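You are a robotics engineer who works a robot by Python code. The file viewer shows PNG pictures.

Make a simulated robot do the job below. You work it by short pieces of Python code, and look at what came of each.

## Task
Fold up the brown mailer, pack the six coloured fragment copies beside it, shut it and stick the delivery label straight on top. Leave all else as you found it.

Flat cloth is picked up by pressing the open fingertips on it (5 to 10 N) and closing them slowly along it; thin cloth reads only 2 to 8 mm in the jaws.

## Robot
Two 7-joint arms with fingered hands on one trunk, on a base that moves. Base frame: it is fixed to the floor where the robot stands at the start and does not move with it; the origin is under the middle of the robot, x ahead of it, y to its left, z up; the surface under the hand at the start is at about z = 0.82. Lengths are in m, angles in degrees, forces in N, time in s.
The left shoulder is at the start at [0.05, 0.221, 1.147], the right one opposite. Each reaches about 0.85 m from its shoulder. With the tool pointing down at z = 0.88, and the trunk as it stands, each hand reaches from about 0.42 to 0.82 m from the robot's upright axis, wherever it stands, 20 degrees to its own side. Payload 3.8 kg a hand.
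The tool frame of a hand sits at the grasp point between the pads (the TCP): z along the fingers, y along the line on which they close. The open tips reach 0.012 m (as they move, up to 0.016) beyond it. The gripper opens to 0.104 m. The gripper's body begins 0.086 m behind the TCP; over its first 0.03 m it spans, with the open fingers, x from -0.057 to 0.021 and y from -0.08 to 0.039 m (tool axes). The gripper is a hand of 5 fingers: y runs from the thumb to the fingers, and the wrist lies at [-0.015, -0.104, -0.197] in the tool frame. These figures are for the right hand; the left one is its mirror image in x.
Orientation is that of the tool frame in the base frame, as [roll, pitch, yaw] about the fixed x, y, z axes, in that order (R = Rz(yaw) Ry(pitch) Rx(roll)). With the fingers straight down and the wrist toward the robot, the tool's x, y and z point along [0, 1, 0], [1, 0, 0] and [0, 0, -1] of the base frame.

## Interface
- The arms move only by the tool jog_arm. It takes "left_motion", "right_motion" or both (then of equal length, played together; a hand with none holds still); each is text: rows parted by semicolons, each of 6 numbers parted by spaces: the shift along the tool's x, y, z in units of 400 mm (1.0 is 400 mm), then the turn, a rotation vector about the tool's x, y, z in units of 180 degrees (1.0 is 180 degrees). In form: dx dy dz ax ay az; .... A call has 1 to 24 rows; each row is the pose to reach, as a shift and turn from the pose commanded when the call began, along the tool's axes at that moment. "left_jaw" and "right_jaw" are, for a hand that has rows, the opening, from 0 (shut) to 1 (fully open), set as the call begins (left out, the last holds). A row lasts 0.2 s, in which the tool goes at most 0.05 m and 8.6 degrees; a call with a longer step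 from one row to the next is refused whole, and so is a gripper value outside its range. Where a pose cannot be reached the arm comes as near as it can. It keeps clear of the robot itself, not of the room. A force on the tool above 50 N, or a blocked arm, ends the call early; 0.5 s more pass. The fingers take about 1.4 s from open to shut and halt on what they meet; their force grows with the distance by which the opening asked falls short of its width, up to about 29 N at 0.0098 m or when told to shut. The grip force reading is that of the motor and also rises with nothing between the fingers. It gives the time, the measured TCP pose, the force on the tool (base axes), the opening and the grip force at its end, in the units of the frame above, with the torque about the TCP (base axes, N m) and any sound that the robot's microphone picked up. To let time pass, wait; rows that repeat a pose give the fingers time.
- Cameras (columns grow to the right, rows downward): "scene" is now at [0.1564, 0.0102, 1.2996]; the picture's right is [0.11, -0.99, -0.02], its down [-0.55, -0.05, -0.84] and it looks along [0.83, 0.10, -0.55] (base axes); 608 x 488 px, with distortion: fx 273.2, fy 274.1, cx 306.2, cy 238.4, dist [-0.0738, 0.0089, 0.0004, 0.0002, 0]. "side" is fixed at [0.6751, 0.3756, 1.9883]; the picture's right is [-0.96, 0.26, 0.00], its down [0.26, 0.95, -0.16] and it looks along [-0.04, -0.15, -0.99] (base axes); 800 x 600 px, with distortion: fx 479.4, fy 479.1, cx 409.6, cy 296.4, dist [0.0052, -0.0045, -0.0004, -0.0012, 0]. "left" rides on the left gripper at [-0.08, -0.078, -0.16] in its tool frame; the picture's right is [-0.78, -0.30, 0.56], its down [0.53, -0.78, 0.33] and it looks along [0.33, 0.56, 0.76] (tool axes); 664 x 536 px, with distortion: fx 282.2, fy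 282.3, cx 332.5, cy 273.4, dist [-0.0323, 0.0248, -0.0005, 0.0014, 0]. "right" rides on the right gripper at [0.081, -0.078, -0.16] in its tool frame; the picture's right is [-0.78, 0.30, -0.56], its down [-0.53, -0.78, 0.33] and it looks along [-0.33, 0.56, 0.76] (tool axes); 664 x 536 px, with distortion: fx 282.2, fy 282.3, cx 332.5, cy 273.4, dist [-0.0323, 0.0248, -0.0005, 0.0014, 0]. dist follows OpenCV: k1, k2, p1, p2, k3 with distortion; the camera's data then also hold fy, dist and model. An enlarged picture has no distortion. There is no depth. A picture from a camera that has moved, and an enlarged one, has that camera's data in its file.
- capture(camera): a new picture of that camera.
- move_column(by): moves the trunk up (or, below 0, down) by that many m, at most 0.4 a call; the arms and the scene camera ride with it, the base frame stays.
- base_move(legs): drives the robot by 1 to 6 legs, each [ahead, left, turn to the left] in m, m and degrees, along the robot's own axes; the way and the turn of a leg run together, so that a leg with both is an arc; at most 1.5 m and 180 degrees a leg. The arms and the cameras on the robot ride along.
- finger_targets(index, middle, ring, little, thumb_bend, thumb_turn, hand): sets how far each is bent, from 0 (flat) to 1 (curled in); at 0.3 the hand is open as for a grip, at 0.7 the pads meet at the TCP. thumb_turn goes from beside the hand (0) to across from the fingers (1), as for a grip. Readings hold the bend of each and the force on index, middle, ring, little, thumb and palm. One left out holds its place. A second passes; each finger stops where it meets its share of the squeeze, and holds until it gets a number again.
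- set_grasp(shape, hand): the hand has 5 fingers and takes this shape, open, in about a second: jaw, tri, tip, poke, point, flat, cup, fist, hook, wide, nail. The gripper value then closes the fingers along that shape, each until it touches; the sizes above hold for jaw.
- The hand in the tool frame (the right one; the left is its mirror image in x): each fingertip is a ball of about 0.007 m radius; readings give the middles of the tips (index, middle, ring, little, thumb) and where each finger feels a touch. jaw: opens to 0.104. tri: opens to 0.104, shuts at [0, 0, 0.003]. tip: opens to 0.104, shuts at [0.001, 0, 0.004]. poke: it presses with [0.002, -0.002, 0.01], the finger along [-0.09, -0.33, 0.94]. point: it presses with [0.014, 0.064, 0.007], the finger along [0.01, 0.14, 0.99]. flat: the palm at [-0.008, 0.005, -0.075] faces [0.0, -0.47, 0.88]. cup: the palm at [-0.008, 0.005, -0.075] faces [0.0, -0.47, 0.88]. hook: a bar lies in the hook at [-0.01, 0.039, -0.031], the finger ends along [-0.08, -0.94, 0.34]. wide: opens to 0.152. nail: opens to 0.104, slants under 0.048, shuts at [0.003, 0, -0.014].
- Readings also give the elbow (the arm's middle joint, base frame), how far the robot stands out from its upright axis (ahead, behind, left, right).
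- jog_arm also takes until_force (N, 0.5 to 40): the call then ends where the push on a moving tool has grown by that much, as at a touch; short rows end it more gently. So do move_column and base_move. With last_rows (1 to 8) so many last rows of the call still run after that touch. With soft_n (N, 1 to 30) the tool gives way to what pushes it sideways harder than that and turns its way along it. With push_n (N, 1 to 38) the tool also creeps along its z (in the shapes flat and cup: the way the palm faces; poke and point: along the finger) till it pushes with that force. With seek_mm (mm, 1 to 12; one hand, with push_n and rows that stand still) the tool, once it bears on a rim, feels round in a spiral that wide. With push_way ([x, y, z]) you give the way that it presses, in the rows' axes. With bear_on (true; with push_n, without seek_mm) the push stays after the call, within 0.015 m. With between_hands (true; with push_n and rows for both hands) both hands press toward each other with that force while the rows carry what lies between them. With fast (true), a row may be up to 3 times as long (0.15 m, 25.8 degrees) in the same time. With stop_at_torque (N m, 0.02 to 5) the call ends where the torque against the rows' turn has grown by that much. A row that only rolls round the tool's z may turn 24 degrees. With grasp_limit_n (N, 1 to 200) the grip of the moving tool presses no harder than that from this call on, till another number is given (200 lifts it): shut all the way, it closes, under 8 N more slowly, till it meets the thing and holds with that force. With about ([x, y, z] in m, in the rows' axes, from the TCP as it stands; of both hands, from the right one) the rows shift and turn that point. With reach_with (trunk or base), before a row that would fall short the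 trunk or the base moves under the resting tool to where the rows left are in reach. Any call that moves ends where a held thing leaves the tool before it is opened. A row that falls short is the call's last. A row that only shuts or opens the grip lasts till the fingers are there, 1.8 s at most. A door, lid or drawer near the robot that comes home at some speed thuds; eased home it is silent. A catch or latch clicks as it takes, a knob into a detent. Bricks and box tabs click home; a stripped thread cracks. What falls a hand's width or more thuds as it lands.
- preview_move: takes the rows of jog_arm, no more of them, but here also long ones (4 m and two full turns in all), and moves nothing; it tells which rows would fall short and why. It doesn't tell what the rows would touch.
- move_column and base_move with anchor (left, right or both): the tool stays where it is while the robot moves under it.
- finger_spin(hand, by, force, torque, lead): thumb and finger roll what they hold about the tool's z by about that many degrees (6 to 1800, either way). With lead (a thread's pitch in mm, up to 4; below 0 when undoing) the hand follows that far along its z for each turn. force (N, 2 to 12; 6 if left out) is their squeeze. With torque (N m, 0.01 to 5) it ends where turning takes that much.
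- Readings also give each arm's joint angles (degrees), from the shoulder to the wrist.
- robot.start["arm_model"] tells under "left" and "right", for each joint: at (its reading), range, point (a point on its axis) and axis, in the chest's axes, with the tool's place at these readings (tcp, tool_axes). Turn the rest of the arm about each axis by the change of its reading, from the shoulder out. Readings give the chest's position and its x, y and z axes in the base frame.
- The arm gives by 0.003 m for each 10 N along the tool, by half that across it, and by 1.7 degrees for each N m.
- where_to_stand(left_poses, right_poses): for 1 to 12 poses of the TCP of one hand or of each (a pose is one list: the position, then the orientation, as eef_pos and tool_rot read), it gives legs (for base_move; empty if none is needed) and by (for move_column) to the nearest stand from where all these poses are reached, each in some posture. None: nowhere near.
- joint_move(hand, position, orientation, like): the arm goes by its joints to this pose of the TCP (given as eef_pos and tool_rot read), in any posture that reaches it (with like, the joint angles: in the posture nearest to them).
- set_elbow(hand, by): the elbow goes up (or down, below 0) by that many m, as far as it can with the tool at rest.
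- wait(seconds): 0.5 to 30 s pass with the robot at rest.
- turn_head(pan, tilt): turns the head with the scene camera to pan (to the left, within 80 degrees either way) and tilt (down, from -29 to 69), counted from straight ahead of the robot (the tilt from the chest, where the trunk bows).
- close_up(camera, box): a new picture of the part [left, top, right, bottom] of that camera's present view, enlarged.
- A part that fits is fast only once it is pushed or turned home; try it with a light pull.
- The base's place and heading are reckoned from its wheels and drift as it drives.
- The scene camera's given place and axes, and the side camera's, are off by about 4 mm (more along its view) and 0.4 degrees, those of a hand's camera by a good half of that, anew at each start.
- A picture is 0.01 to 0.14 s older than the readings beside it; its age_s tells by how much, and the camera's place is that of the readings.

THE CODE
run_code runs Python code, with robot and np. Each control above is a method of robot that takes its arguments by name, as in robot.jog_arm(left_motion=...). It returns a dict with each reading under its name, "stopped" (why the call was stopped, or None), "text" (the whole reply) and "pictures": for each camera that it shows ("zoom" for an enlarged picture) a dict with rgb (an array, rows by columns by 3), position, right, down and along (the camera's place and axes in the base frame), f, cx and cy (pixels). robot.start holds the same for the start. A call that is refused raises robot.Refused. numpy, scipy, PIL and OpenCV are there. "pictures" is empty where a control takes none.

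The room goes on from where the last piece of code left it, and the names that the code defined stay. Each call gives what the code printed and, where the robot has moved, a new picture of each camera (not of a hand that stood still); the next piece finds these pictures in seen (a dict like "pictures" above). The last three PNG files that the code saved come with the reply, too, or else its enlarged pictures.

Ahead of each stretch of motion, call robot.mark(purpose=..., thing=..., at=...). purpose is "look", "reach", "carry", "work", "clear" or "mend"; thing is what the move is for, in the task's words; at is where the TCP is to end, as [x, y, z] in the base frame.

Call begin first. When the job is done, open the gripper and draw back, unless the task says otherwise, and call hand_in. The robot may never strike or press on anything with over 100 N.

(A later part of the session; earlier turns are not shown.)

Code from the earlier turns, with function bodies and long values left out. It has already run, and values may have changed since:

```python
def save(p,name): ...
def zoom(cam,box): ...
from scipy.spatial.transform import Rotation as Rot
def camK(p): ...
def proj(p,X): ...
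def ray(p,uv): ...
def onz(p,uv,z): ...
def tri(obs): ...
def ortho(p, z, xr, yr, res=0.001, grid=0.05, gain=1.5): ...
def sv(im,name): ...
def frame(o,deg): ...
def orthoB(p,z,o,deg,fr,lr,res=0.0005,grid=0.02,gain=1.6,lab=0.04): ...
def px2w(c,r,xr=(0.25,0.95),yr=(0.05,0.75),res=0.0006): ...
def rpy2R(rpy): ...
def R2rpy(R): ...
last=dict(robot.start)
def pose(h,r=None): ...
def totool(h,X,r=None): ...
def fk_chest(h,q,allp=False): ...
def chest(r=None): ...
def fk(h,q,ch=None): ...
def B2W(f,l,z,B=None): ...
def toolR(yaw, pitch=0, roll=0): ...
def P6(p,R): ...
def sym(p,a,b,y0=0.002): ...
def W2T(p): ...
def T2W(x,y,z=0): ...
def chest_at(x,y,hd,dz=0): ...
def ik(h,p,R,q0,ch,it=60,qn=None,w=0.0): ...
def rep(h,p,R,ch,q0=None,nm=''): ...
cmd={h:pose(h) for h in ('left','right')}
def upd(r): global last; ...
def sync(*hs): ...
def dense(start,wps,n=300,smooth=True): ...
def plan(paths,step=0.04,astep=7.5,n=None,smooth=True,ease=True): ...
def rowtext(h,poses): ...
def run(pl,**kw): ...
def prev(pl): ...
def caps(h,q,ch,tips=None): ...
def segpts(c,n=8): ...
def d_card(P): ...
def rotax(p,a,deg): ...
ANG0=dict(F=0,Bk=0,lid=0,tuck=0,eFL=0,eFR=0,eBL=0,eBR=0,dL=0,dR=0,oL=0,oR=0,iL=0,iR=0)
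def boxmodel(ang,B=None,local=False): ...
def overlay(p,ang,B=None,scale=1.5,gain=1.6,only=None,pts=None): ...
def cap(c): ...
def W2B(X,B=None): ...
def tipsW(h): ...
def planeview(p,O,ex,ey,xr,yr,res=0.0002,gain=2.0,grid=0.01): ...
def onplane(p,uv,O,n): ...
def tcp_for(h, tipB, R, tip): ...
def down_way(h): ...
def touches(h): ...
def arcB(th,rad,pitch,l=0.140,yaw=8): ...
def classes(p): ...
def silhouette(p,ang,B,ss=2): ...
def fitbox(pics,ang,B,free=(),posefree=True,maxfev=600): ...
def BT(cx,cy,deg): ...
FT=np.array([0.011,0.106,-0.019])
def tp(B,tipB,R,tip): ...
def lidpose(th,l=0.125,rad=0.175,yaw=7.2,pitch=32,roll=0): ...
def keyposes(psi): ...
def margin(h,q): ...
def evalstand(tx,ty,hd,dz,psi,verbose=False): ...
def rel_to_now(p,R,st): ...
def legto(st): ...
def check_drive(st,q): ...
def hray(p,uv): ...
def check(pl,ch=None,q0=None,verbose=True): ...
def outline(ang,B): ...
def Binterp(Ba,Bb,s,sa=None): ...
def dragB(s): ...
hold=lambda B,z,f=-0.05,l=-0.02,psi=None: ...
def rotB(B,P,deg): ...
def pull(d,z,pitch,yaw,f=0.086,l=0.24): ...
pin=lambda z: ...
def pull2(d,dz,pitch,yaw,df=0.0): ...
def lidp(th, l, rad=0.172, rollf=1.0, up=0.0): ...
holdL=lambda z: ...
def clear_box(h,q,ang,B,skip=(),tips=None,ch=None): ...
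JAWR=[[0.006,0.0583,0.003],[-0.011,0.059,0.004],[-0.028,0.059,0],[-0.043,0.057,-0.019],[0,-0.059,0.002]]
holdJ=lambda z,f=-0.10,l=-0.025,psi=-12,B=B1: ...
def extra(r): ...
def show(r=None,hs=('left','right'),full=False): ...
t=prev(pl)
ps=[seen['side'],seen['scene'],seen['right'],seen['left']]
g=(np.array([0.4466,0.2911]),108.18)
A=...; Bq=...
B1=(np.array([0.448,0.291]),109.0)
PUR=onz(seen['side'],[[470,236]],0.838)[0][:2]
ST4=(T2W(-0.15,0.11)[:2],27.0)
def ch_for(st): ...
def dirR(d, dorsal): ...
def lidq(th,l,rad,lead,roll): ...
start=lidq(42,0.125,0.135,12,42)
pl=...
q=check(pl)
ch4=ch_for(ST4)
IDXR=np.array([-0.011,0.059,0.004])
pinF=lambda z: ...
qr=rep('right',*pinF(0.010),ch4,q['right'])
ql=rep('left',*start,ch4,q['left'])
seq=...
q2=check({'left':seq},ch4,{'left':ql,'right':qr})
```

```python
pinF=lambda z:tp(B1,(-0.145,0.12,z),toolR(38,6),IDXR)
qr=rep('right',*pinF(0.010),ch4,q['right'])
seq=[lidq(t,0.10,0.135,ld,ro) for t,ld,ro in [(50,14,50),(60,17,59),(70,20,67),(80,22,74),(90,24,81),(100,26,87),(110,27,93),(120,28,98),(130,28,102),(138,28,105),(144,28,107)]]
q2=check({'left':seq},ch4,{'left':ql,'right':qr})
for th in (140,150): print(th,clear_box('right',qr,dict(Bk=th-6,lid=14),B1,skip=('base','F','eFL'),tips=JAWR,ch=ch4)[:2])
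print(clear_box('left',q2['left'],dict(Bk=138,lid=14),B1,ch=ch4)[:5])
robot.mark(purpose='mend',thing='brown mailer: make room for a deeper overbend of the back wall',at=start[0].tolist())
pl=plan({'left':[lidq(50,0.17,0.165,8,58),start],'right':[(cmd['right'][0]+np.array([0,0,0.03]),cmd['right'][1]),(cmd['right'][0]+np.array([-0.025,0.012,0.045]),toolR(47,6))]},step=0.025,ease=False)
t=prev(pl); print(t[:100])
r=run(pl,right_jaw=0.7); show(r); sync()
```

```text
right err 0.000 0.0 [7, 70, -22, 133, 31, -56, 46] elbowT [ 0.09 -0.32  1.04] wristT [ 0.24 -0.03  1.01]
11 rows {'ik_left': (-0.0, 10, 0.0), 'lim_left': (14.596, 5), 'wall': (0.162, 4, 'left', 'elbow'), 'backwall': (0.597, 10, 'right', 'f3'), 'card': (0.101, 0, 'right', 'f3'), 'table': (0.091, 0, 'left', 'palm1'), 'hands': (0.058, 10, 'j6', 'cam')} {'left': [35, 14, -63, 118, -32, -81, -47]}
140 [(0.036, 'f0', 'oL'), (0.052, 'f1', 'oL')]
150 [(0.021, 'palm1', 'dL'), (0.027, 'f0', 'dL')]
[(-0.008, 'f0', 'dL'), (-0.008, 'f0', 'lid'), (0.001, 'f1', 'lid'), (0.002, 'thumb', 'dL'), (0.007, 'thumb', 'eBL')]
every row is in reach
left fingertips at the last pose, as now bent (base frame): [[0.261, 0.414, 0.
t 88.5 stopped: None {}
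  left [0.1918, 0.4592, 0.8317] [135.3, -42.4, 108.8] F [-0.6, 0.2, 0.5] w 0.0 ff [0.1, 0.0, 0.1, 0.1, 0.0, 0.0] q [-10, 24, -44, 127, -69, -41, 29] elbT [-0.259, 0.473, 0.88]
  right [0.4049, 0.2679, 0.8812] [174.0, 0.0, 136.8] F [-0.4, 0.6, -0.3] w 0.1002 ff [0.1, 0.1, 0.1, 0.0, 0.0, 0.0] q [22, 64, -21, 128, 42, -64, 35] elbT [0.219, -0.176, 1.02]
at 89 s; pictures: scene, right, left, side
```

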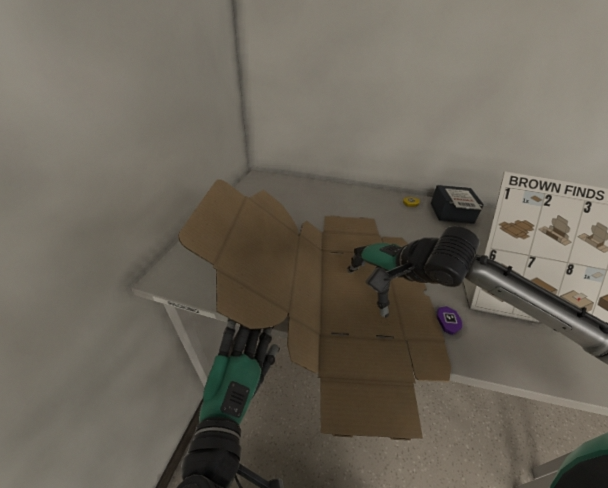

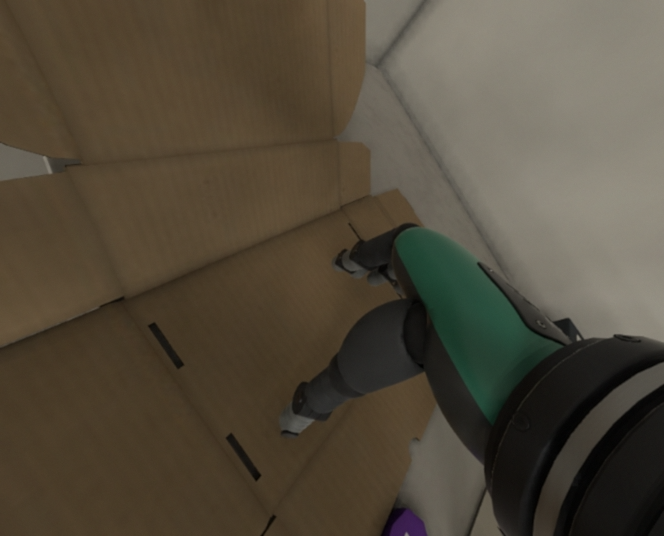

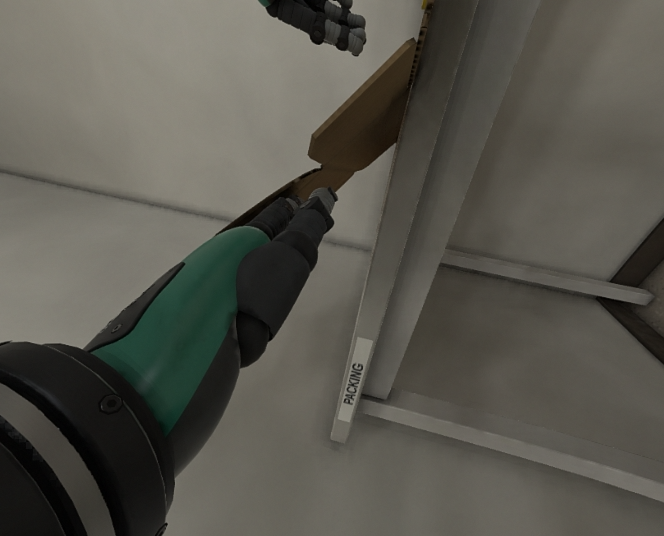

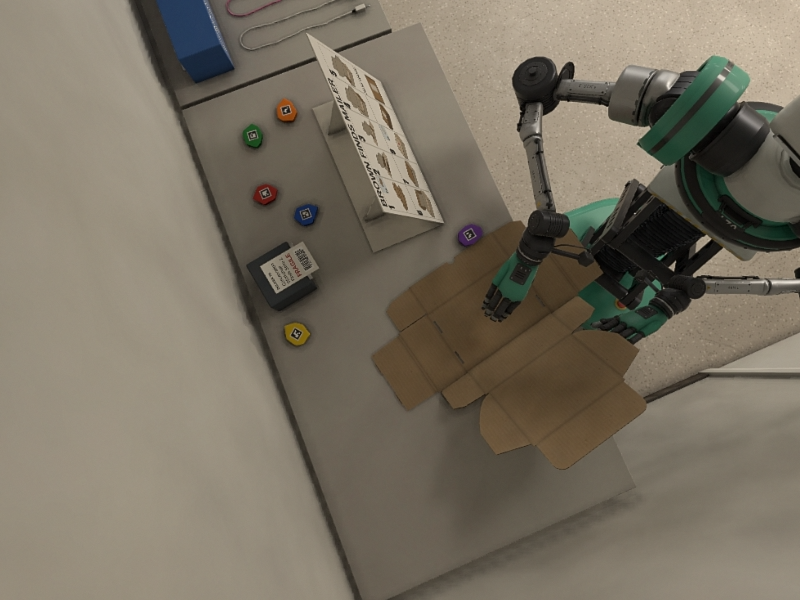

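```python
A,Bq=fitbox([seen['side']],dict(Bk=46,lid=0),B1,free=('Bk','lid')); print(A,Bq)
r=upd(robot.base_move(legs=[legto(ST4)],anchor='left')); sync(); show(r); print(r['robot x, y, heading'])
ps=[cap('side'),cap('right'),cap('scene')]
for p_ in ps: print(fitbox([p_],A,B1,free=('Bk',)))
print(np.round(W2B(tipsW('right'),B1),3))
```

```text
{'Bk': 41.6, 'lid': -1.1} (array([0.4527, 0.2908]), 109.56)
t 93.2 stopped: None {}
  left [0.1936, 0.4599, 0.8308] [135.2, -42.0, 108.8] F [-0.1, 0.3, 0.8] w 0.0 ff [0.1, 0.1, 0.0, 0.0, 0.0, 0.1] q [-8, 32, -28, 125, -56, -38, 33] elbT [-0.266, 0.46, 0.894]
  right [0.3722, 0.1054, 0.8808] [174.1, 0.0, 129.3] F [0.0, 0.3, 0.0] w 0.1002 ff [0.0, 0.0, 0.0, 0.1, 0.1, 0.0] q [22, 64, -21, 128, 43, -64, 35] elbT [0.118, -0.3, 1.018]
[-0.161, 0.0922, 27.1]
({'Bk': 39.7, 'lid': -1.1}, (array([0.4522, 0.2893]), 109.88))
({'Bk': 43.7, 'lid': -1.1}, (array([0.4515, 0.2878]), 109.96))
({'Bk': 38.7, 'lid': -1.1}, (array([0.4541, 0.2932]), 109.41))
[[-0.127  0.082  0.063]
 [-0.14   0.072  0.063]
 [-0.156  0.065  0.067]
 [-0.172  0.066  0.086]
 [-0.172  0.189  0.054]]
at 93 s; pictures: scene, right, side
```

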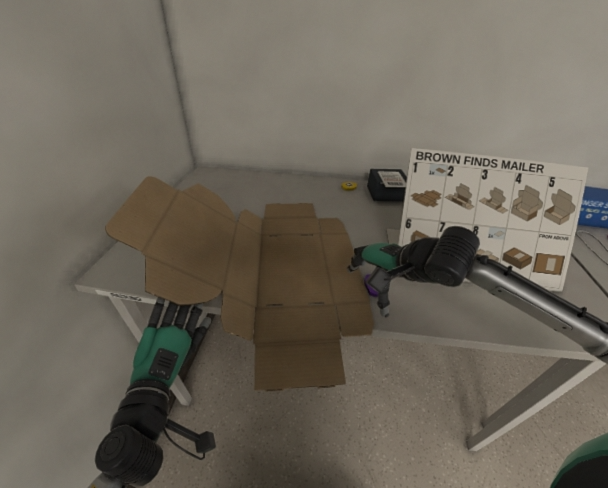

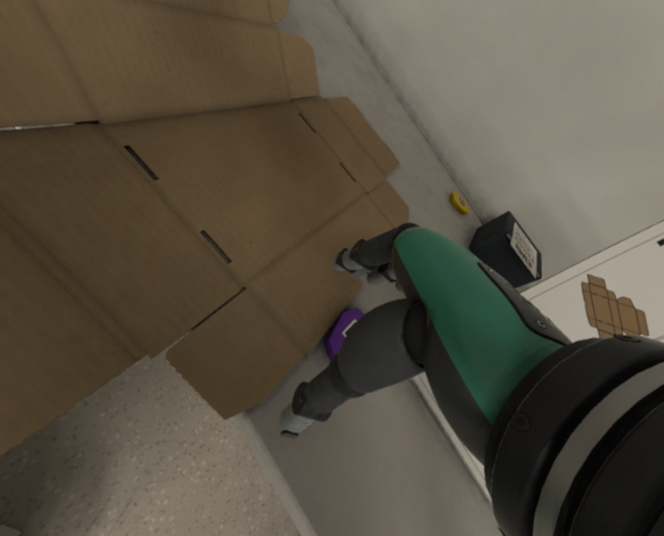

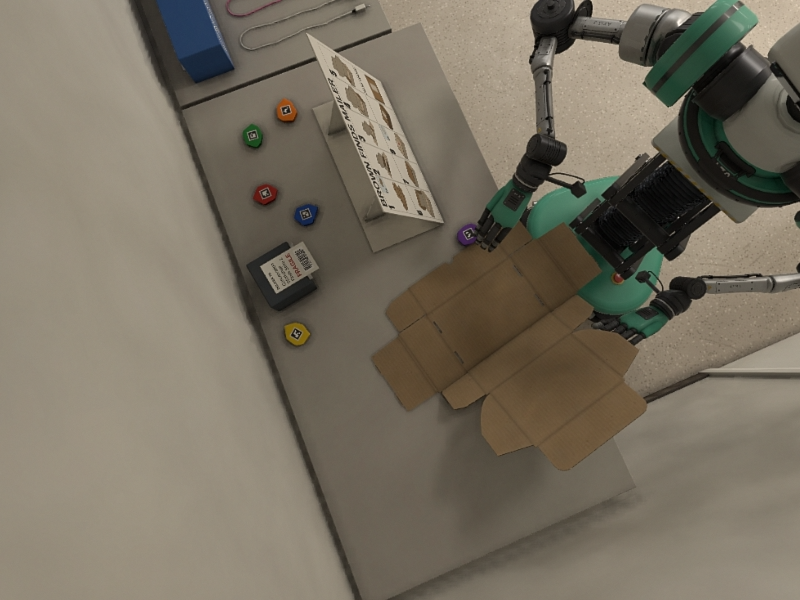

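```python
B1=(np.array([0.452,0.289]),109.7)
pinF=lambda z:tp(B1,(-0.146,0.160,z),toolR(40,14),IDXR)
print('pin T',np.round(W2T(B2W(-0.146,0.160,0,B1)),3))
sync()
plR=plan({'right':[pinF(0.035),pinF(0.017)]},step=0.02); q=check(plR); print(prev(plR)[:100])
qr=ik('right',*pinF(0.010),q['right'],chest())[0]
print('thumb T',np.round(W2T(pinF(0.01)[0]+pinF(0.01)[1]@np.array(last['right_fingertips'][4])),3))
for th in (150,160,165): print(th,clear_box('right',qr,dict(Bk=th,lid=9),B1,skip=('base','F','eFL','oL','iL'))[:3])
tab=[(44,13,44),(50,14,50),(58,16,57),(66,19,64),(74,21,70),(82,22,75),(90,24,81),(98,26,86),(106,27,91),(114,28,95),(122,28,99),(130,28,102),(138,28,105),(145,28,107),(151,28,109),(156,28,110),(159,28,111),(160,28,111)]
seq=[lidq(t,0.108,0.135,ld,ro) for t,ld,ro in tab]
q2=check({'left':seq},None,{'right':qr}); print(prev({'left':seq})[:150])
print(clear_box('left',q2['left'],dict(Bk=160,lid=9),B1)[:6])
O=outline(dict(Bk=160,lid=9),B1); print('card',d_card(O[O[:,2]>0.83]).min())
```

```text
pin T [0.36  0.053 0.82 ]
7 rows {'ik_right': (-0.0, 6, 0.0), 'lim_right': (0.263, 4), 'wall': (0.209, 6, 'left', 'elbow'), 'backwall': (0.559, 0, 'right', 'f3'), 'card': (0.101, 0, 'right', 'f3'), 'table': (0.07, 6, 'right', 'palm2'), 'hands': (0.252, 6, 'cam', 'cam')} {'right': [-29, 70, 5, 141, 15, -44, 53]}
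every row is in reach
right fingertips at the last pose, as now bent (base frame): [[0.339, 0.109, 0
thumb T [ 0.256 -0.001  0.804]
150 [(0.038, 'f0', 'dL'), (0.038, 'palm1', 'dL'), (0.05, 'f1', 'dL')]
160 [(0.012, 'f0', 'dL'), (0.023, 'f1', 'dL'), (0.032, 'palm1', 'dL')]
165 [(0.002, 'f0', 'dL'), (0.011, 'f1', 'dL'), (0.022, 'f2', 'dL')]
18 rows {'ik_left': (-0.0, 17, 0.0), 'lim_left': (13.296, 7), 'wall': (0.167, 7, 'left', 'elbow'), 'backwall': (0.612, 17, 'left', 'f2'), 'card': (0.126, 17, 'right', 'f3'), 'table': (0.081, 17, 'left', 'palm1'), 'hands': (0.008, 17, 'j6', 'cam')} {'left': [34, 4, -68, 108, -40, -88, -48]}
every row is in reach
left fingertips at the last pose, as now bent (base frame): [[0.342, 0.219, 0.861], [0.362, 0.218, 0.877], [0.364, 0.212, 0.9], 
[(-0.003, 'f0', 'dL'), (0.002, 'f0', 'lid'), (0.007, 'thumb', 'dL'), (0.01, 'f1', 'lid'), (0.012, 'f1', 'dL'), (0.015, 'thumb', 'eBL')]
card 0.027060375397637875
at 96 s; pictures: scene, side
```

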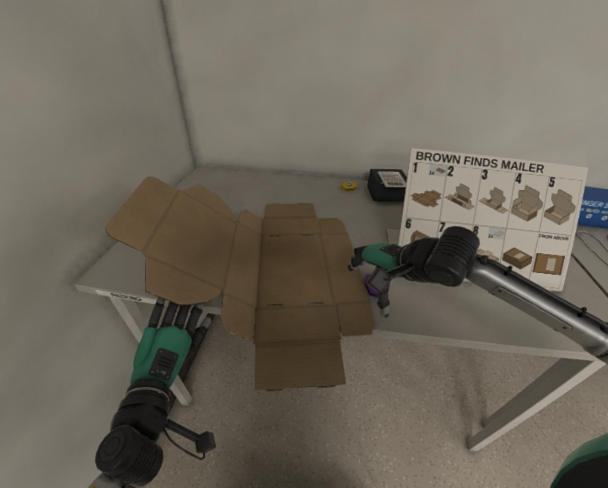

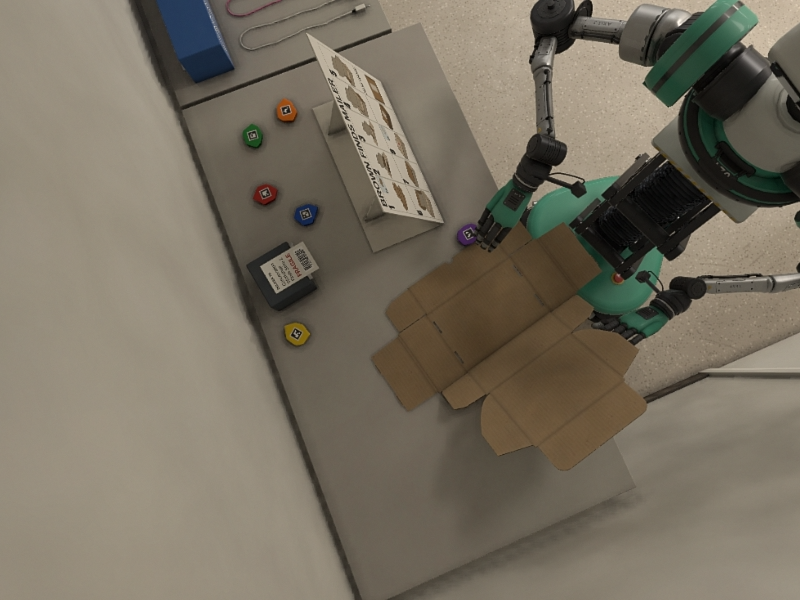

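```python
pinF=lambda z:tp(B1,(-0.146,0.158,z),toolR(58,10),IDXR)
plR=plan({'right':[pinF(0.04),pinF(0.016)]},step=0.02); q=check(plR); t1=prev(plR); print(t1[:100])
qr=ik('right',*pinF(0.010),q['right'],chest())[0]
print('thumb T',np.round(W2T(pinF(0.01)[0]+pinF(0.01)[1]@np.array(last['right_fingertips'][4])),3))
print(clear_box('right',qr,dict(Bk=160,lid=9),B1,skip=('base','F','eFL','oL','iL'))[:3])
def lidr(t,ld,ro,l=0.108,rad=0.135):
    p,R=lidq(t,l,rad,ld,ro); P=p+R@FT
    R=Rot.from_euler('z',-14*np.clip((t-100)/55,0,1),degrees=True).as_matrix()@R
    return P-R@FT,R
seq=[lidr(*x) for x in tab]
q2=check({'left':seq},None,{'right':qr}); t2=prev({'left':seq}); print(t2[:100]); print(clear_box('left',q2['left'],dict(Bk=160,lid=9),B1)[:6])
if t1.startswith('every') and t2.startswith('every'):
    robot.mark(purpose='reach',thing='brown mailer: pin the front ear',at=pinF(0.01)[0].tolist())
    r=run(plR); sync('right')
    r=run({'right':[pinF(0.012)]+[pinF(0.009)]*4},push_n=11,push_way=down_way('right'),bear_on=True); show(r,('right',)); print(np.round(W2B(tipsW('right'),B1),3))
    robot.mark(purpose='work',thing='brown mailer: overbend the back wall',at=seq[-1][0].tolist())
    r=run({'left':seq[:13]+[seq[12]]*2}); show(r); print(r.get('left_mean force'))
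```

```text
7 rows {'ik_right': (-0.0, 6, 0.0), 'lim_right': (7.019, 3), 'wall': (0.209, 6, 'left', 'elbow'), 'backwall': (0.557, 0, 'right', 'f3'), 'card': (0.099, 0, 'right', 'f3'), 'table': (0.071, 6, 'right', 'palm1'), 'hands': (0.287, 5, 'thumb', 'f0')} {'right': [-2, 102, -24, 133, 28, -15, 56]}
every row is in reach
right fingertips at the last pose, as now bent (base frame): [[0.338, 0.106, 0
thumb T [ 0.279 -0.031  0.812]
[(0.019, 'f0', 'dL'), (0.025, 'f1', 'dL'), (0.032, 'f2', 'dL')]
18 rows {'ik_left': (-0.0, 17, 0.0), 'lim_left': (13.296, 7), 'wall': (0.167, 8, 'left', 'elbow'), 'backwall': (0.612, 16, 'left', 'f1'), 'card': (0.117, 0, 'right', 'f3'), 'table': (0.08, 17, 'left', 'palm1'), 'hands': (0.107, 17, 'f0', 'f0')} {'left': [37, 16, -66, 116, -27, -75, -52]}
every row is in reach
left fingertips at the last pose, as now bent (base frame): [[0.343, 0.224, 0.
[(-0.003, 'f0', 'dL'), (0.0, 'f0', 'lid'), (0.002, 'thumb', 'eBL'), (0.009, 'f1', 'lid'), (0.011, 'thumb', 'dL'), (0.013, 'f1', 'dL')]
t 102.2 stopped: None {}
  right [0.316, 0.0576, 0.8213] [168.3, 0.4, 148.0] F [-1.7, -2.6, 13.0] w 0.0993 ff [0.4, 11.7, 0.1, 0.0, 0.0, 0.1] q [1, 97, -28, 131, 27, -16, 52] elbT [0.098, -0.34, 1.167]
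[[-0.132  0.165  0.011]
 [-0.143  0.152  0.01 ]
 [-0.157  0.142  0.014]
 [-0.173  0.139  0.032]
 [-0.209  0.253 -0.012]]
t 105.8 stopped: None {}
  left [0.2906, 0.3294, 0.9475] [-101.5, -67.9, -32.3] F [0.3, 2.6, 2.3] w 0.0959 ff [3.2, 0.0, 0.1, 0.0, 0.0, 0.0] q [35, 24, -60, 124, -21, -69, -49] elbT [-0.078, 0.477, 0.905]
  right [0.3145, 0.0582, 0.8193] [168.3, 0.4, 147.8] F [-1.1, -3.3, 10.9] w 0.1009 ff [0.0, 11.2, 0.1, 0.0, 0.0, 0.1] q [2, 98, -28, 132, 27, -16, 52] elbT [0.098, -0.34, 1.17]
[-0.78, 2.38, 1.66]
at 106 s; pictures: scene, right, left, side
```

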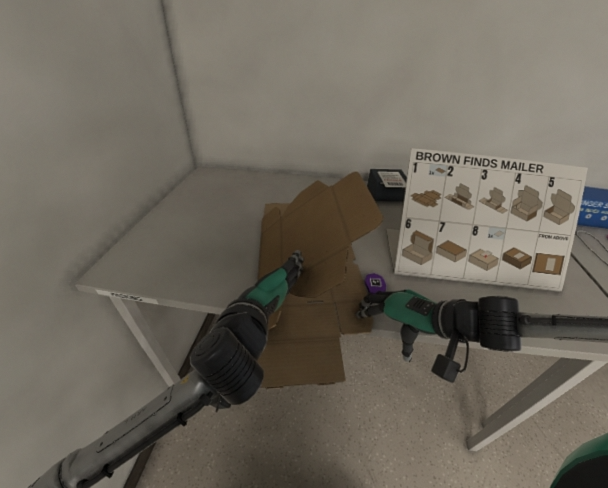

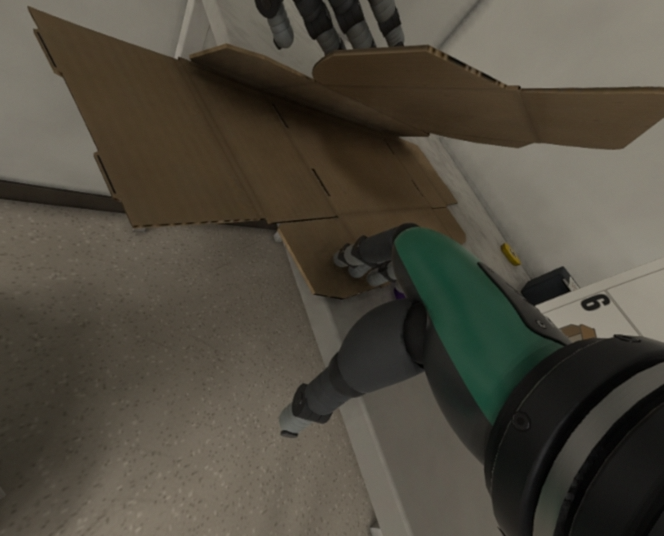

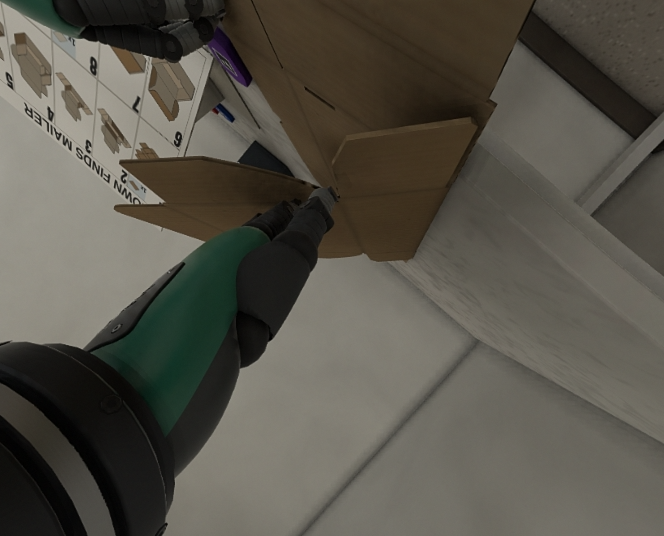

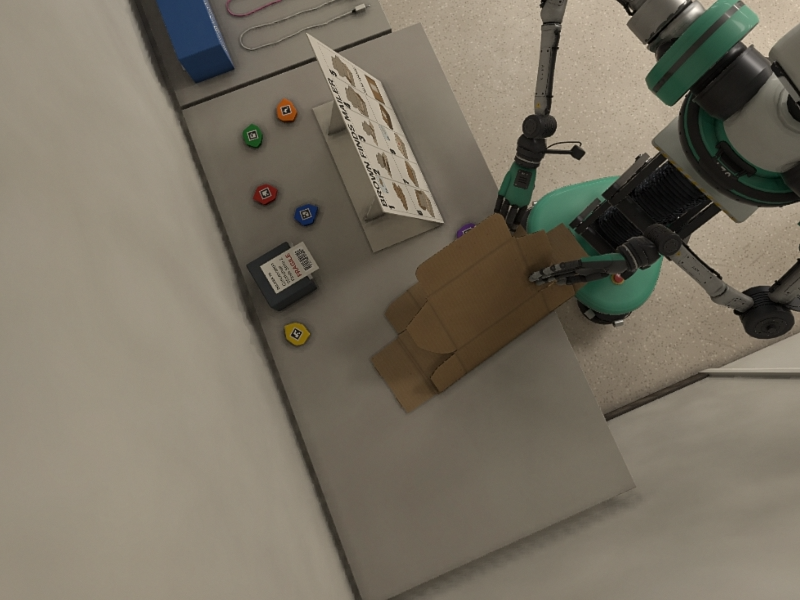

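```python
import inspect
pics={c:cap(c) for c in ['scene','side','left','right']}
sv(pics['side']['rgb'],'a.png'); sv(pics['scene']['rgb'],'b.png'); sv(pics['right']['rgb'],'c.png')
```

```text
at 106 s; pictures: a.png, b.png, c.png
```

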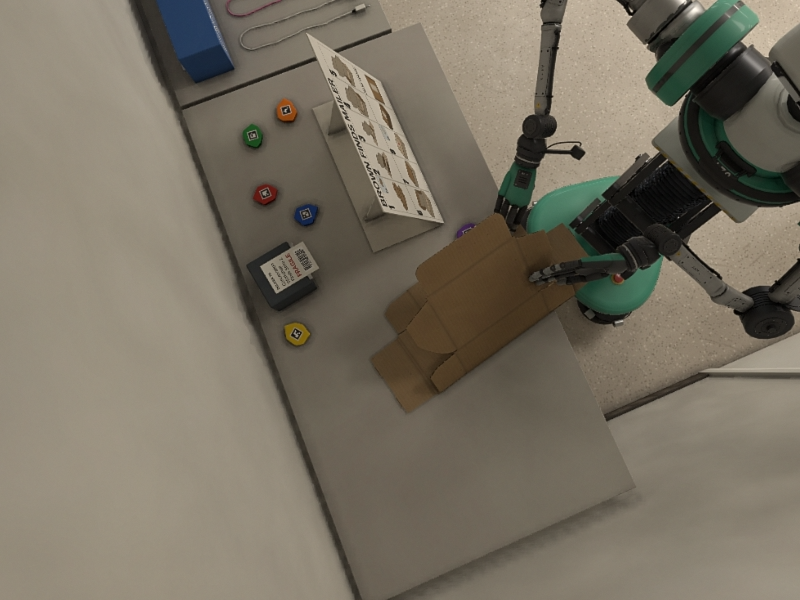

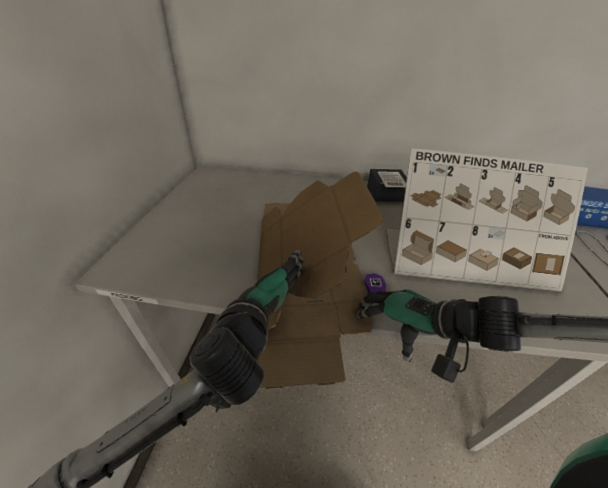

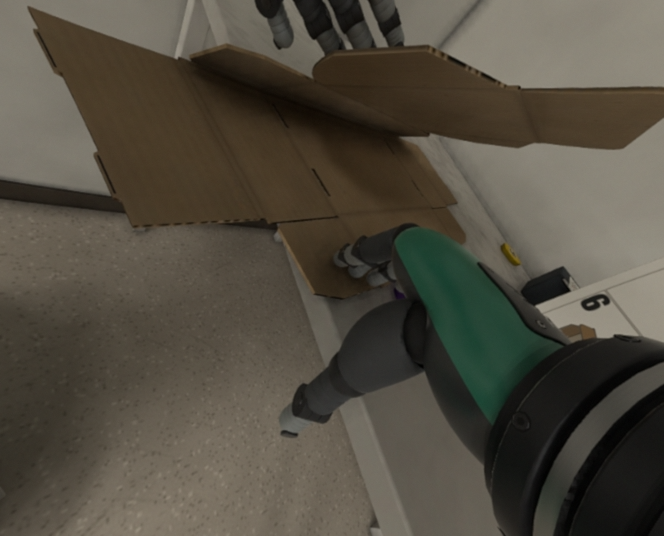

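```python
print(ANG0, B1)
a,Bq=fitbox([pics['side'],pics['scene'],pics['right'],pics['left']],dict(Bk=128,lid=8),B1,free=('Bk','lid','dL','tuck'),posefree=True)
print(a,Bq)
sv(overlay(pics['right'],a,Bq),'a.png'); sv(overlay(pics['left'],a,Bq),'b.png')
z=zoom('scene',[385,140,595,298]); sv(z['rgb'],'c.png')
```

```text
{'F': 0, 'Bk': 0, 'lid': 0, 'tuck': 0, 'eFL': 0, 'eFR': 0, 'eBL': 0, 'eBR': 0, 'dL': 0, 'dR': 0, 'oL': 0, 'oR': 0, 'iL': 0, 'iR': 0} (array([0.452, 0.289]), 109.7)
{'Bk': 137.1, 'lid': 4.9, 'dL': 2.6, 'tuck': 1.3} (array([0.4548, 0.2891]), 109.16)
at 106 s; pictures: a.png, b.png, c.png
```

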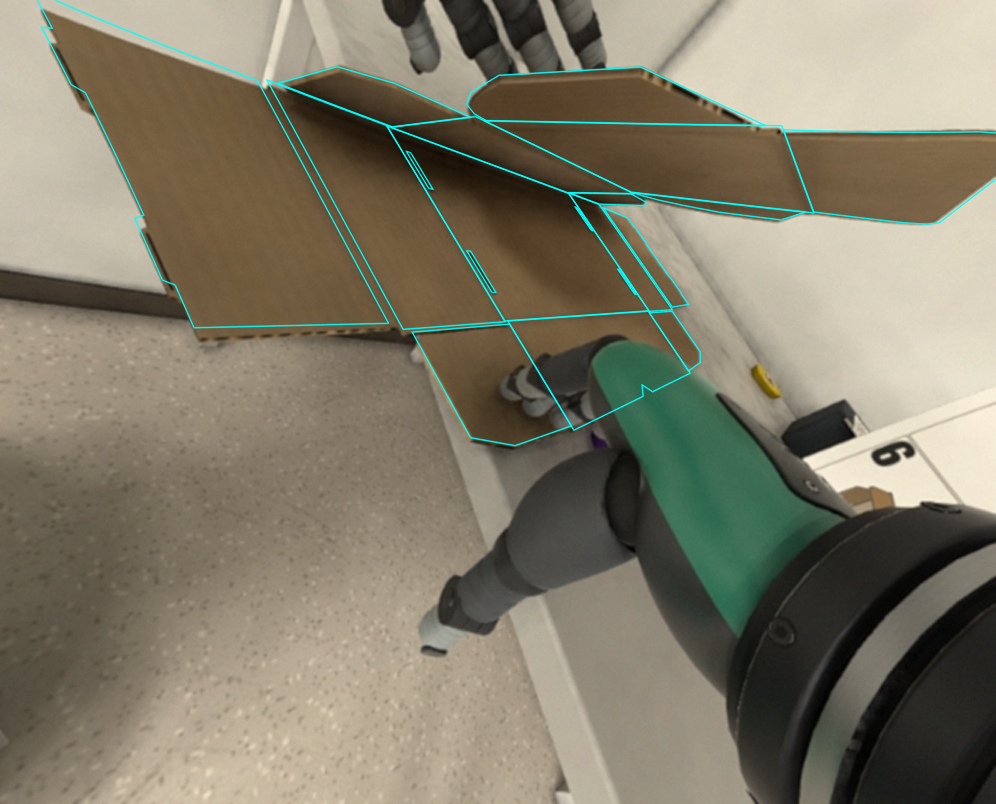

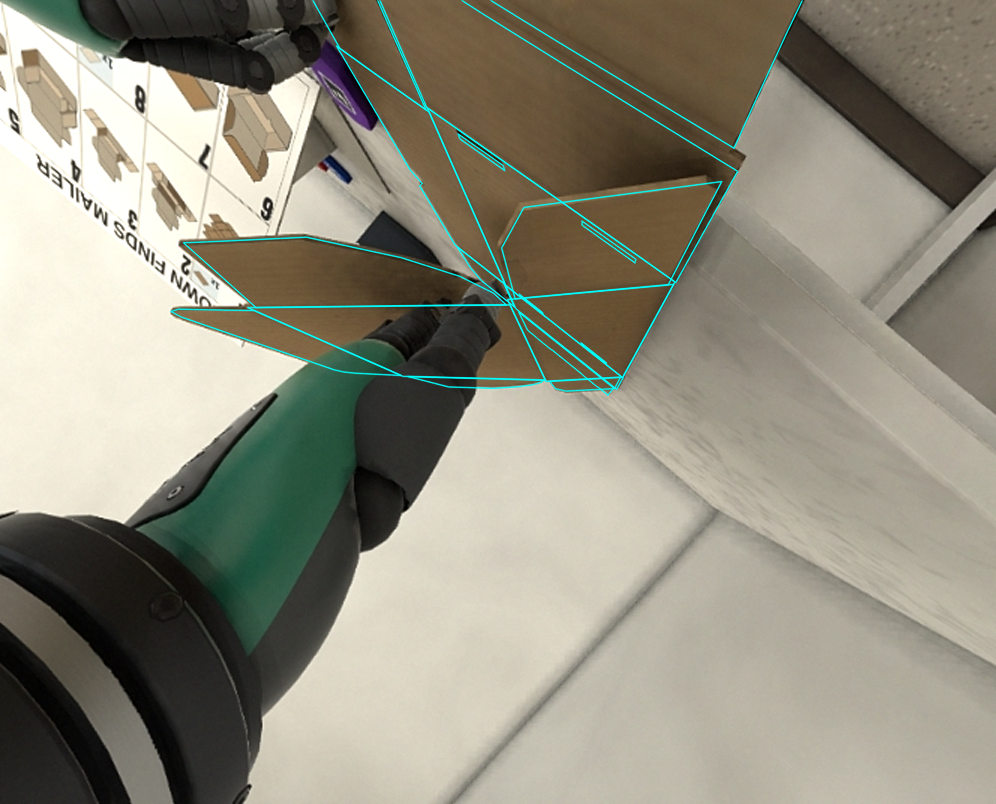

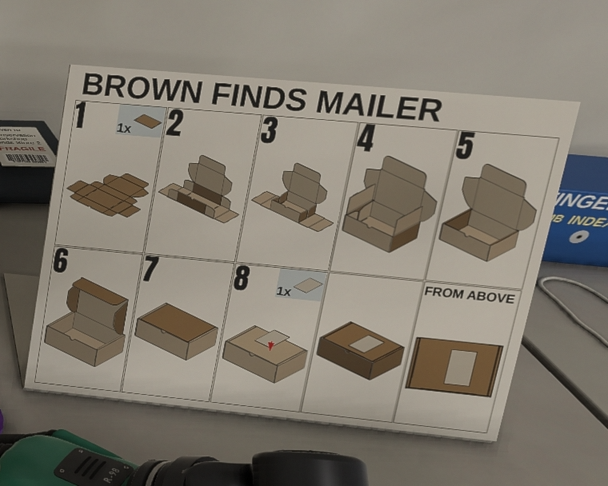

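```python
robot.mark(purpose='work',thing='brown mailer',at=list(map(float,pose('left')[0])))
r=upd(robot.wait(seconds=1.0)); show(r)
print(r['text'])
r=upd(robot.wait(seconds=2.0)); show(r,('left',))
```

```text
t 106.8 stopped: None {}
  left [0.2907, 0.3291, 0.9475] [-101.4, -67.9, -32.4] F [-0.1, 2.9, 1.4] w 0.0 ff [2.9, 0.1, 0.1, 0.1, 0.0, 0.0] q [35, 24, -60, 124, -21, -69, -49] elbT [-0.078, 0.477, 0.905]
  right [0.3146, 0.0582, 0.8193] [168.3, 0.4, 147.8] F [-1.7, -2.7, 10.8] w 0.1009 ff [0.0, 11.0, 0.0, 0.1, 0.0, 0.0] q [2, 98, -28, 132, 27, -16, 52] elbT [0.098, -0.34, 1.17]
time_s: 106.8
left_eef_pos: [0.2907, 0.3291, 0.9475]
left_tool_rot: [-101.4, -67.9, -32.4]
left_wrist_force: [-0.1, 2.9, 1.4]
left_mean force: [-0.09, 2.82, 2.1]
left_wrist_torque: [-0.06, -0.12, 0.11]
left_width: 0.0
left_grasp_force: 0.1
left_shape: flat
left_bend: [0.0, 0.0, 0.0, 0.0, 0.7, 0.0]
left_finger forces: [2.9, 0.1, 0.1, 0.1, 0.0, 0.0]
left_fingertips: [[-0.0108, 0.0966, -0.0228], [0.0108, 0.1058, -0.019], [0.0336, 0.0974, -0.0237], [0.0551, 0.0759, -0.0362], [-0.04, 0.0562, -0.0465]]
left_touch: [[-0.016, 0.103, -0.0241], -, -, -, -]
left_joint angles: [35.4, 23.6, -59.6, 124.2, -21.4, -68.8, -48.8]
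left_elbow: [-0.1368, 0.4633, 0.9053]
right_eef_pos: [0.3146, 0.0582, 0.8193]
right_tool_rot: [168.3, 0.4, 147.8]
right_wrist_force: [-1.7, -2.7, 10.8]
right_mean force: [-1.07, -3.11, 11.22]
right_still pressing with: 11
right_wrist_torque: [0.56, -0.47, -0.05]
right_width: 0.1009
right_grasp_force: 0.2
right_shape: wide
right_bend: [0.29, 0.29, 0.29, 0.3, 0.02, 0.97]
right_finger forces: [0.0, 11.0, 0.0, 0.1, 0.0, 0.0]
right_fingertips: [[0.0064, 0.0602, 0.002], [-0.0109, 0.0611, 0.0034], [-0.0282, 0.0611, -0.0002], [-0.0427, 0.0572, -0.0195], [0.0001, -0.0607, 0.001]]
right_touch: [-, [-0.0092, 0.0633, 0.011], -, -, -]
right_joint angles: [1.9, 97.6, -28.4, 131.8, 27.1, -16.1, 52.4]
right_elbow: [0.1396, -0.3251, 1.1696]
trunk travel left (down, up): [-0.224, 0.232]
robot x, y, heading: [-0.1609, 0.0923, 27.1]
stands out: [0.537, 0.33, 0.383, 0.583]
chest position: [-0.1521, 0.0977, 1.151]
chest axes: [[0.8814, 0.4509, -0.141], [-0.4555, 0.8903, -0.0004], [0.1253, 0.0646, 0.99]]
head pan, tilt: [-12.0, 30.1]
t 108.8 stopped: None {}
  left [0.2908, 0.3283, 0.9471] [-102.0, -68.0, -32.0] F [-1.3, 1.9, 2.0] w 0.0 ff [2.8, 0.0, 0.0, 0.1, 0.0, 0.1] q [35, 24, -60, 124, -21, -69, -49] elbT [-0.078, 0.477, 0.905]
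at 109 s; pictures: scene, left, side
```

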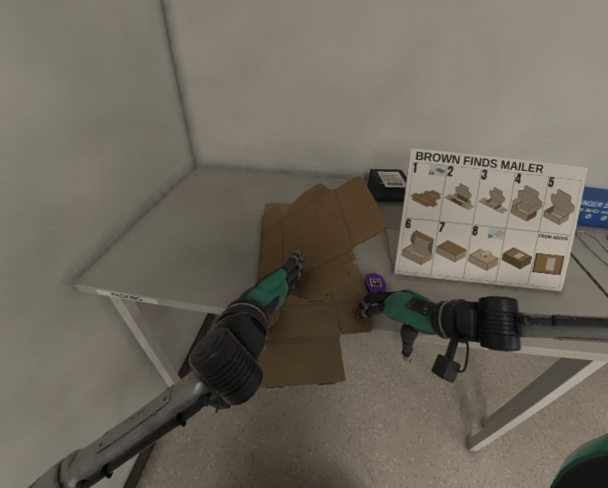

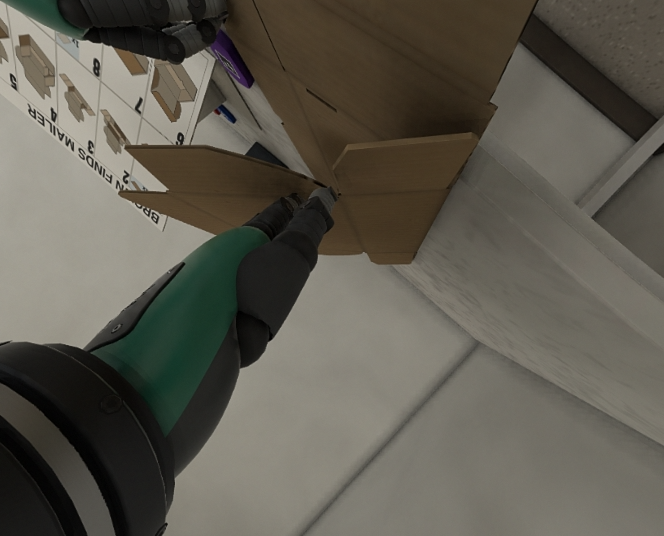

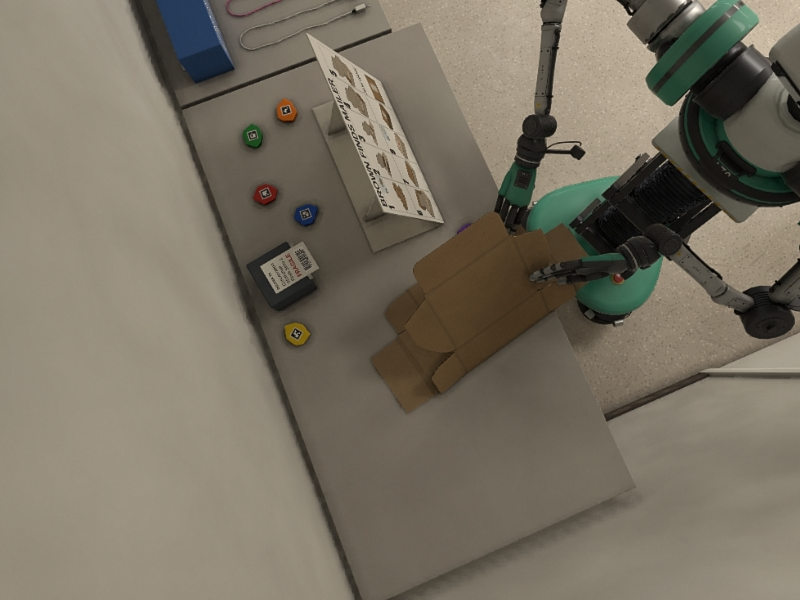

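```python
pics={c:cap(c) for c in ['scene','side','left','right']}
a,Bq=fitbox([pics['side'],pics['scene'],pics['right'],pics['left']],a,Bq,free=('Bk','lid','dL','tuck'),posefree=True)
print(a,Bq)
sv(overlay(pics['right'],a,Bq),'a.png'); sv(overlay(pics['left'],a,Bq),'b.png')
print(W2B(tipsW('left'),B1))
z=zoom('right',[170,20,470,240]); sv(z['rgb'],'c.png')
```

```text
{'Bk': 138.3, 'lid': 7.4, 'dL': 3.8, 'tuck': 1.1} (array([0.454 , 0.2906]), 109.4)
[[ 0.00143745  0.12554995  0.0821895 ]
 [-0.00941406  0.11065817  0.09982611]
 [-0.01119417  0.112885    0.12440989]
 [-0.00512899  0.12755901  0.15319595]
 [ 0.03470237  0.16663472  0.07304147]]
at 109 s; pictures: a.png, b.png, c.png
```

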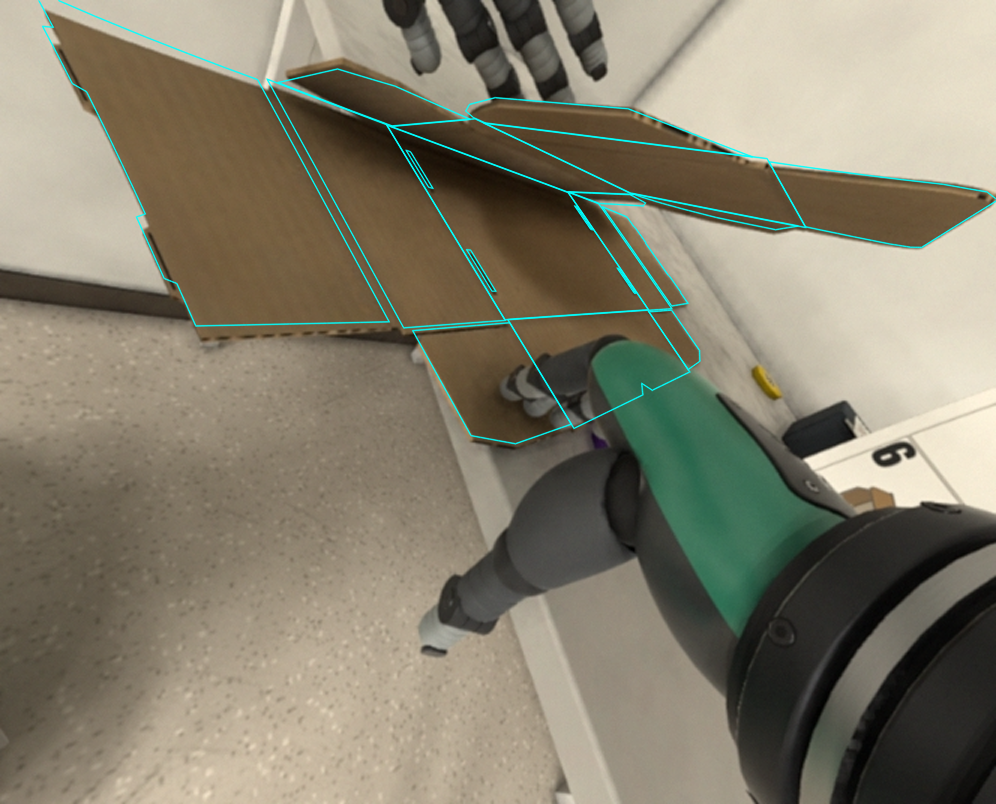

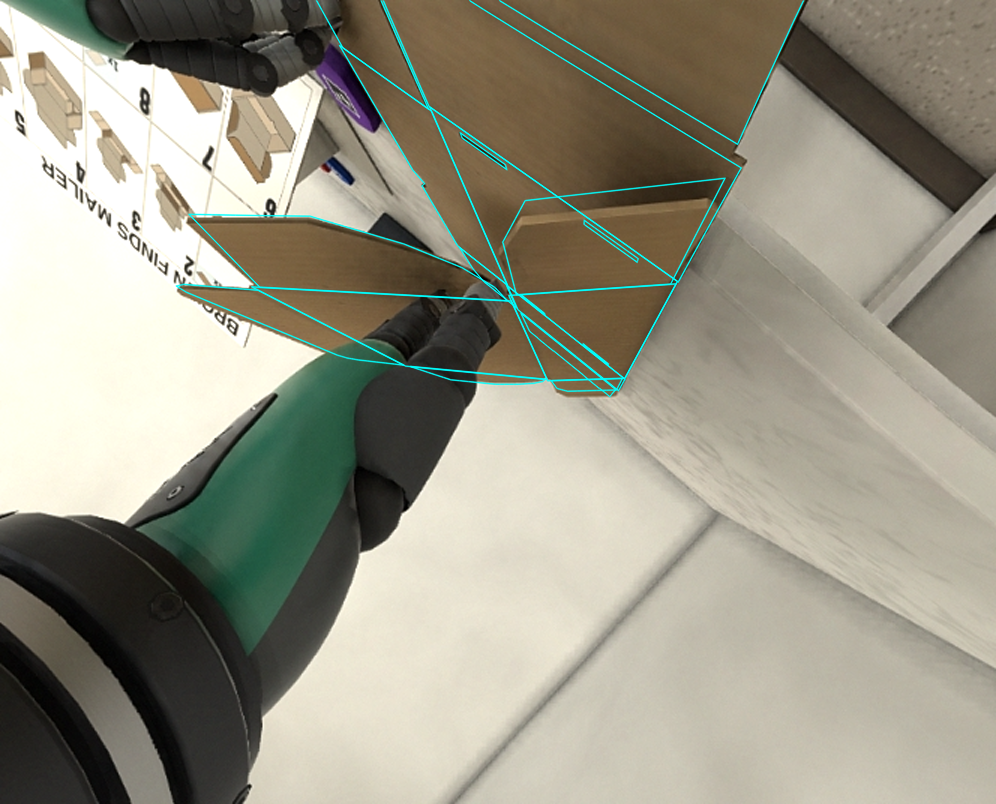

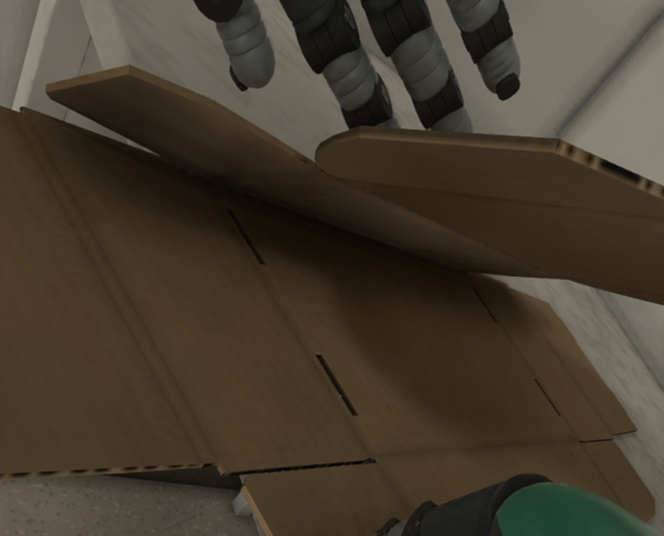

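```python
a2,Bq2=fitbox([pics['side'],pics['scene'],pics['right'],pics['left']],dict(a,eBL=-8,eBR=-3),Bq,free=('Bk','lid','eBL','eBR','oL'),posefree=False)
print(a2)
print(tab); 
for i,(p,R) in enumerate(seq): print(i,np.round(W2B(p+R@FT,B1),3), np.round(np.degrees(np.arctan2(W2B(p+R@FT,B1)[2],W2B(p+R@FT,B1)[0]-0.0845))))
```

```text
{'Bk': 138.8, 'lid': 6.7, 'dL': 3.8, 'tuck': 1.1, 'eBL': -2.8, 'eBR': -3.8, 'oL': -2.2}
[(44, 13, 44), (50, 14, 50), (58, 16, 57), (66, 19, 64), (74, 21, 70), (82, 22, 75), (90, 24, 81), (98, 26, 86), (106, 27, 91), (114, 28, 95), (122, 28, 99), (130, 28, 102), (138, 28, 105), (145, 28, 107), (151, 28, 109), (156, 28, 110), (159, 28, 111), (160, 28, 111)]
0 [0.188 0.108 0.088] 40.0
1 [0.179 0.108 0.098] 46.0
2 [0.164 0.108 0.111] 54.0
3 [0.148 0.108 0.121] 62.0
4 [0.131 0.108 0.128] 70.0
5 [0.113 0.108 0.133] 78.0
6 [0.094 0.108 0.136] 86.0
7 [0.075 0.108 0.136] 94.0
8 [0.056 0.108 0.133] 102.0
9 [0.038 0.108 0.128] 110.0
10 [0.021 0.108 0.121] 118.0
11 [0.005 0.108 0.111] 126.0
12 [-0.009  0.108  0.098] 134.0
13 [-0.021  0.108  0.086] 141.0
14 [-0.029  0.108  0.075] 147.0
15 [-0.035  0.108  0.065] 152.0
16 [-0.038  0.108  0.058] 155.0
17 [-0.039  0.108  0.056] 156.0
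at 109 s; pictures: none, as the robot has not moved
```

```python
pl={'left':[seq[i] for i in (11,10,9,8,7,6,5,4)]}
print(prev(pl)[:200]); check(pl)
robot.mark(purpose='work',thing='brown mailer',at=list(map(float,seq[4][0])))
r=run(pl); show(r)
pics={c:cap(c) for c in ['scene','side','left','right']}
a,Bq=fitbox([pics['side'],pics['scene'],pics['right'],pics['left']],dict(Bk=76,lid=3),Bq,free=('Bk','lid','eBL'),posefree=True)
print(a,Bq)
sv(overlay(pics['right'],a,Bq),'a.png'); sv(overlay(pics['left'],a,Bq),'b.png')
```

```text
every row is in reach
left fingertips at the last pose, as now bent (base frame): [[0.296, 0.367, 0.926], [0.305, 0.376, 0.948], [0.293, 0.384, 0.968], [0.267, 0.392, 0.986], [0.253, 0.363, 0.893]]
8 rows {'ik_left': (-0.0, 7, 0.0), 'lim_left': (13.536, 4), 'wall': (0.169, 3, 'left', 'elbow'), 'backwall': (0.616, 7, 'right', 'f3'), 'card': (0.115, 0, 'right', 'f3'), 'table': (0.112, 7, 'left', 'palm1'), 'hands': (0.153, 0, 'f0', 'f0')} {'left': [7, 36, -38, 128, -48, -43, 2]}
t 111.8 stopped: None {}
  left [0.2303, 0.4418, 0.9075] [131.0, -70.3, 104.6] F [-0.9, -0.4, 0.0] w 0.0 ff [0.1, 0.2, 0.0, 0.0, 0.1, 0.0] q [7, 37, -38, 128, -48, -44, 2] elbT [-0.213, 0.497, 0.902]
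  right [0.3145, 0.058, 0.8195] [168.2, 0.4, 148.1] F [-2.2, -2.1, 12.5] w 0.1002 ff [0.1, 12.1, 0.0, 0.0, 0.0, 0.0] q [2, 98, -29, 132, 27, -16, 53] elbT [0.098, -0.34, 1.17]
{'Bk': 72.5, 'lid': 0.6, 'eBL': -2.0} (array([0.4562, 0.2896]), 110.64)
at 112 s; pictures: scene, left, side, a.png, b.png
```

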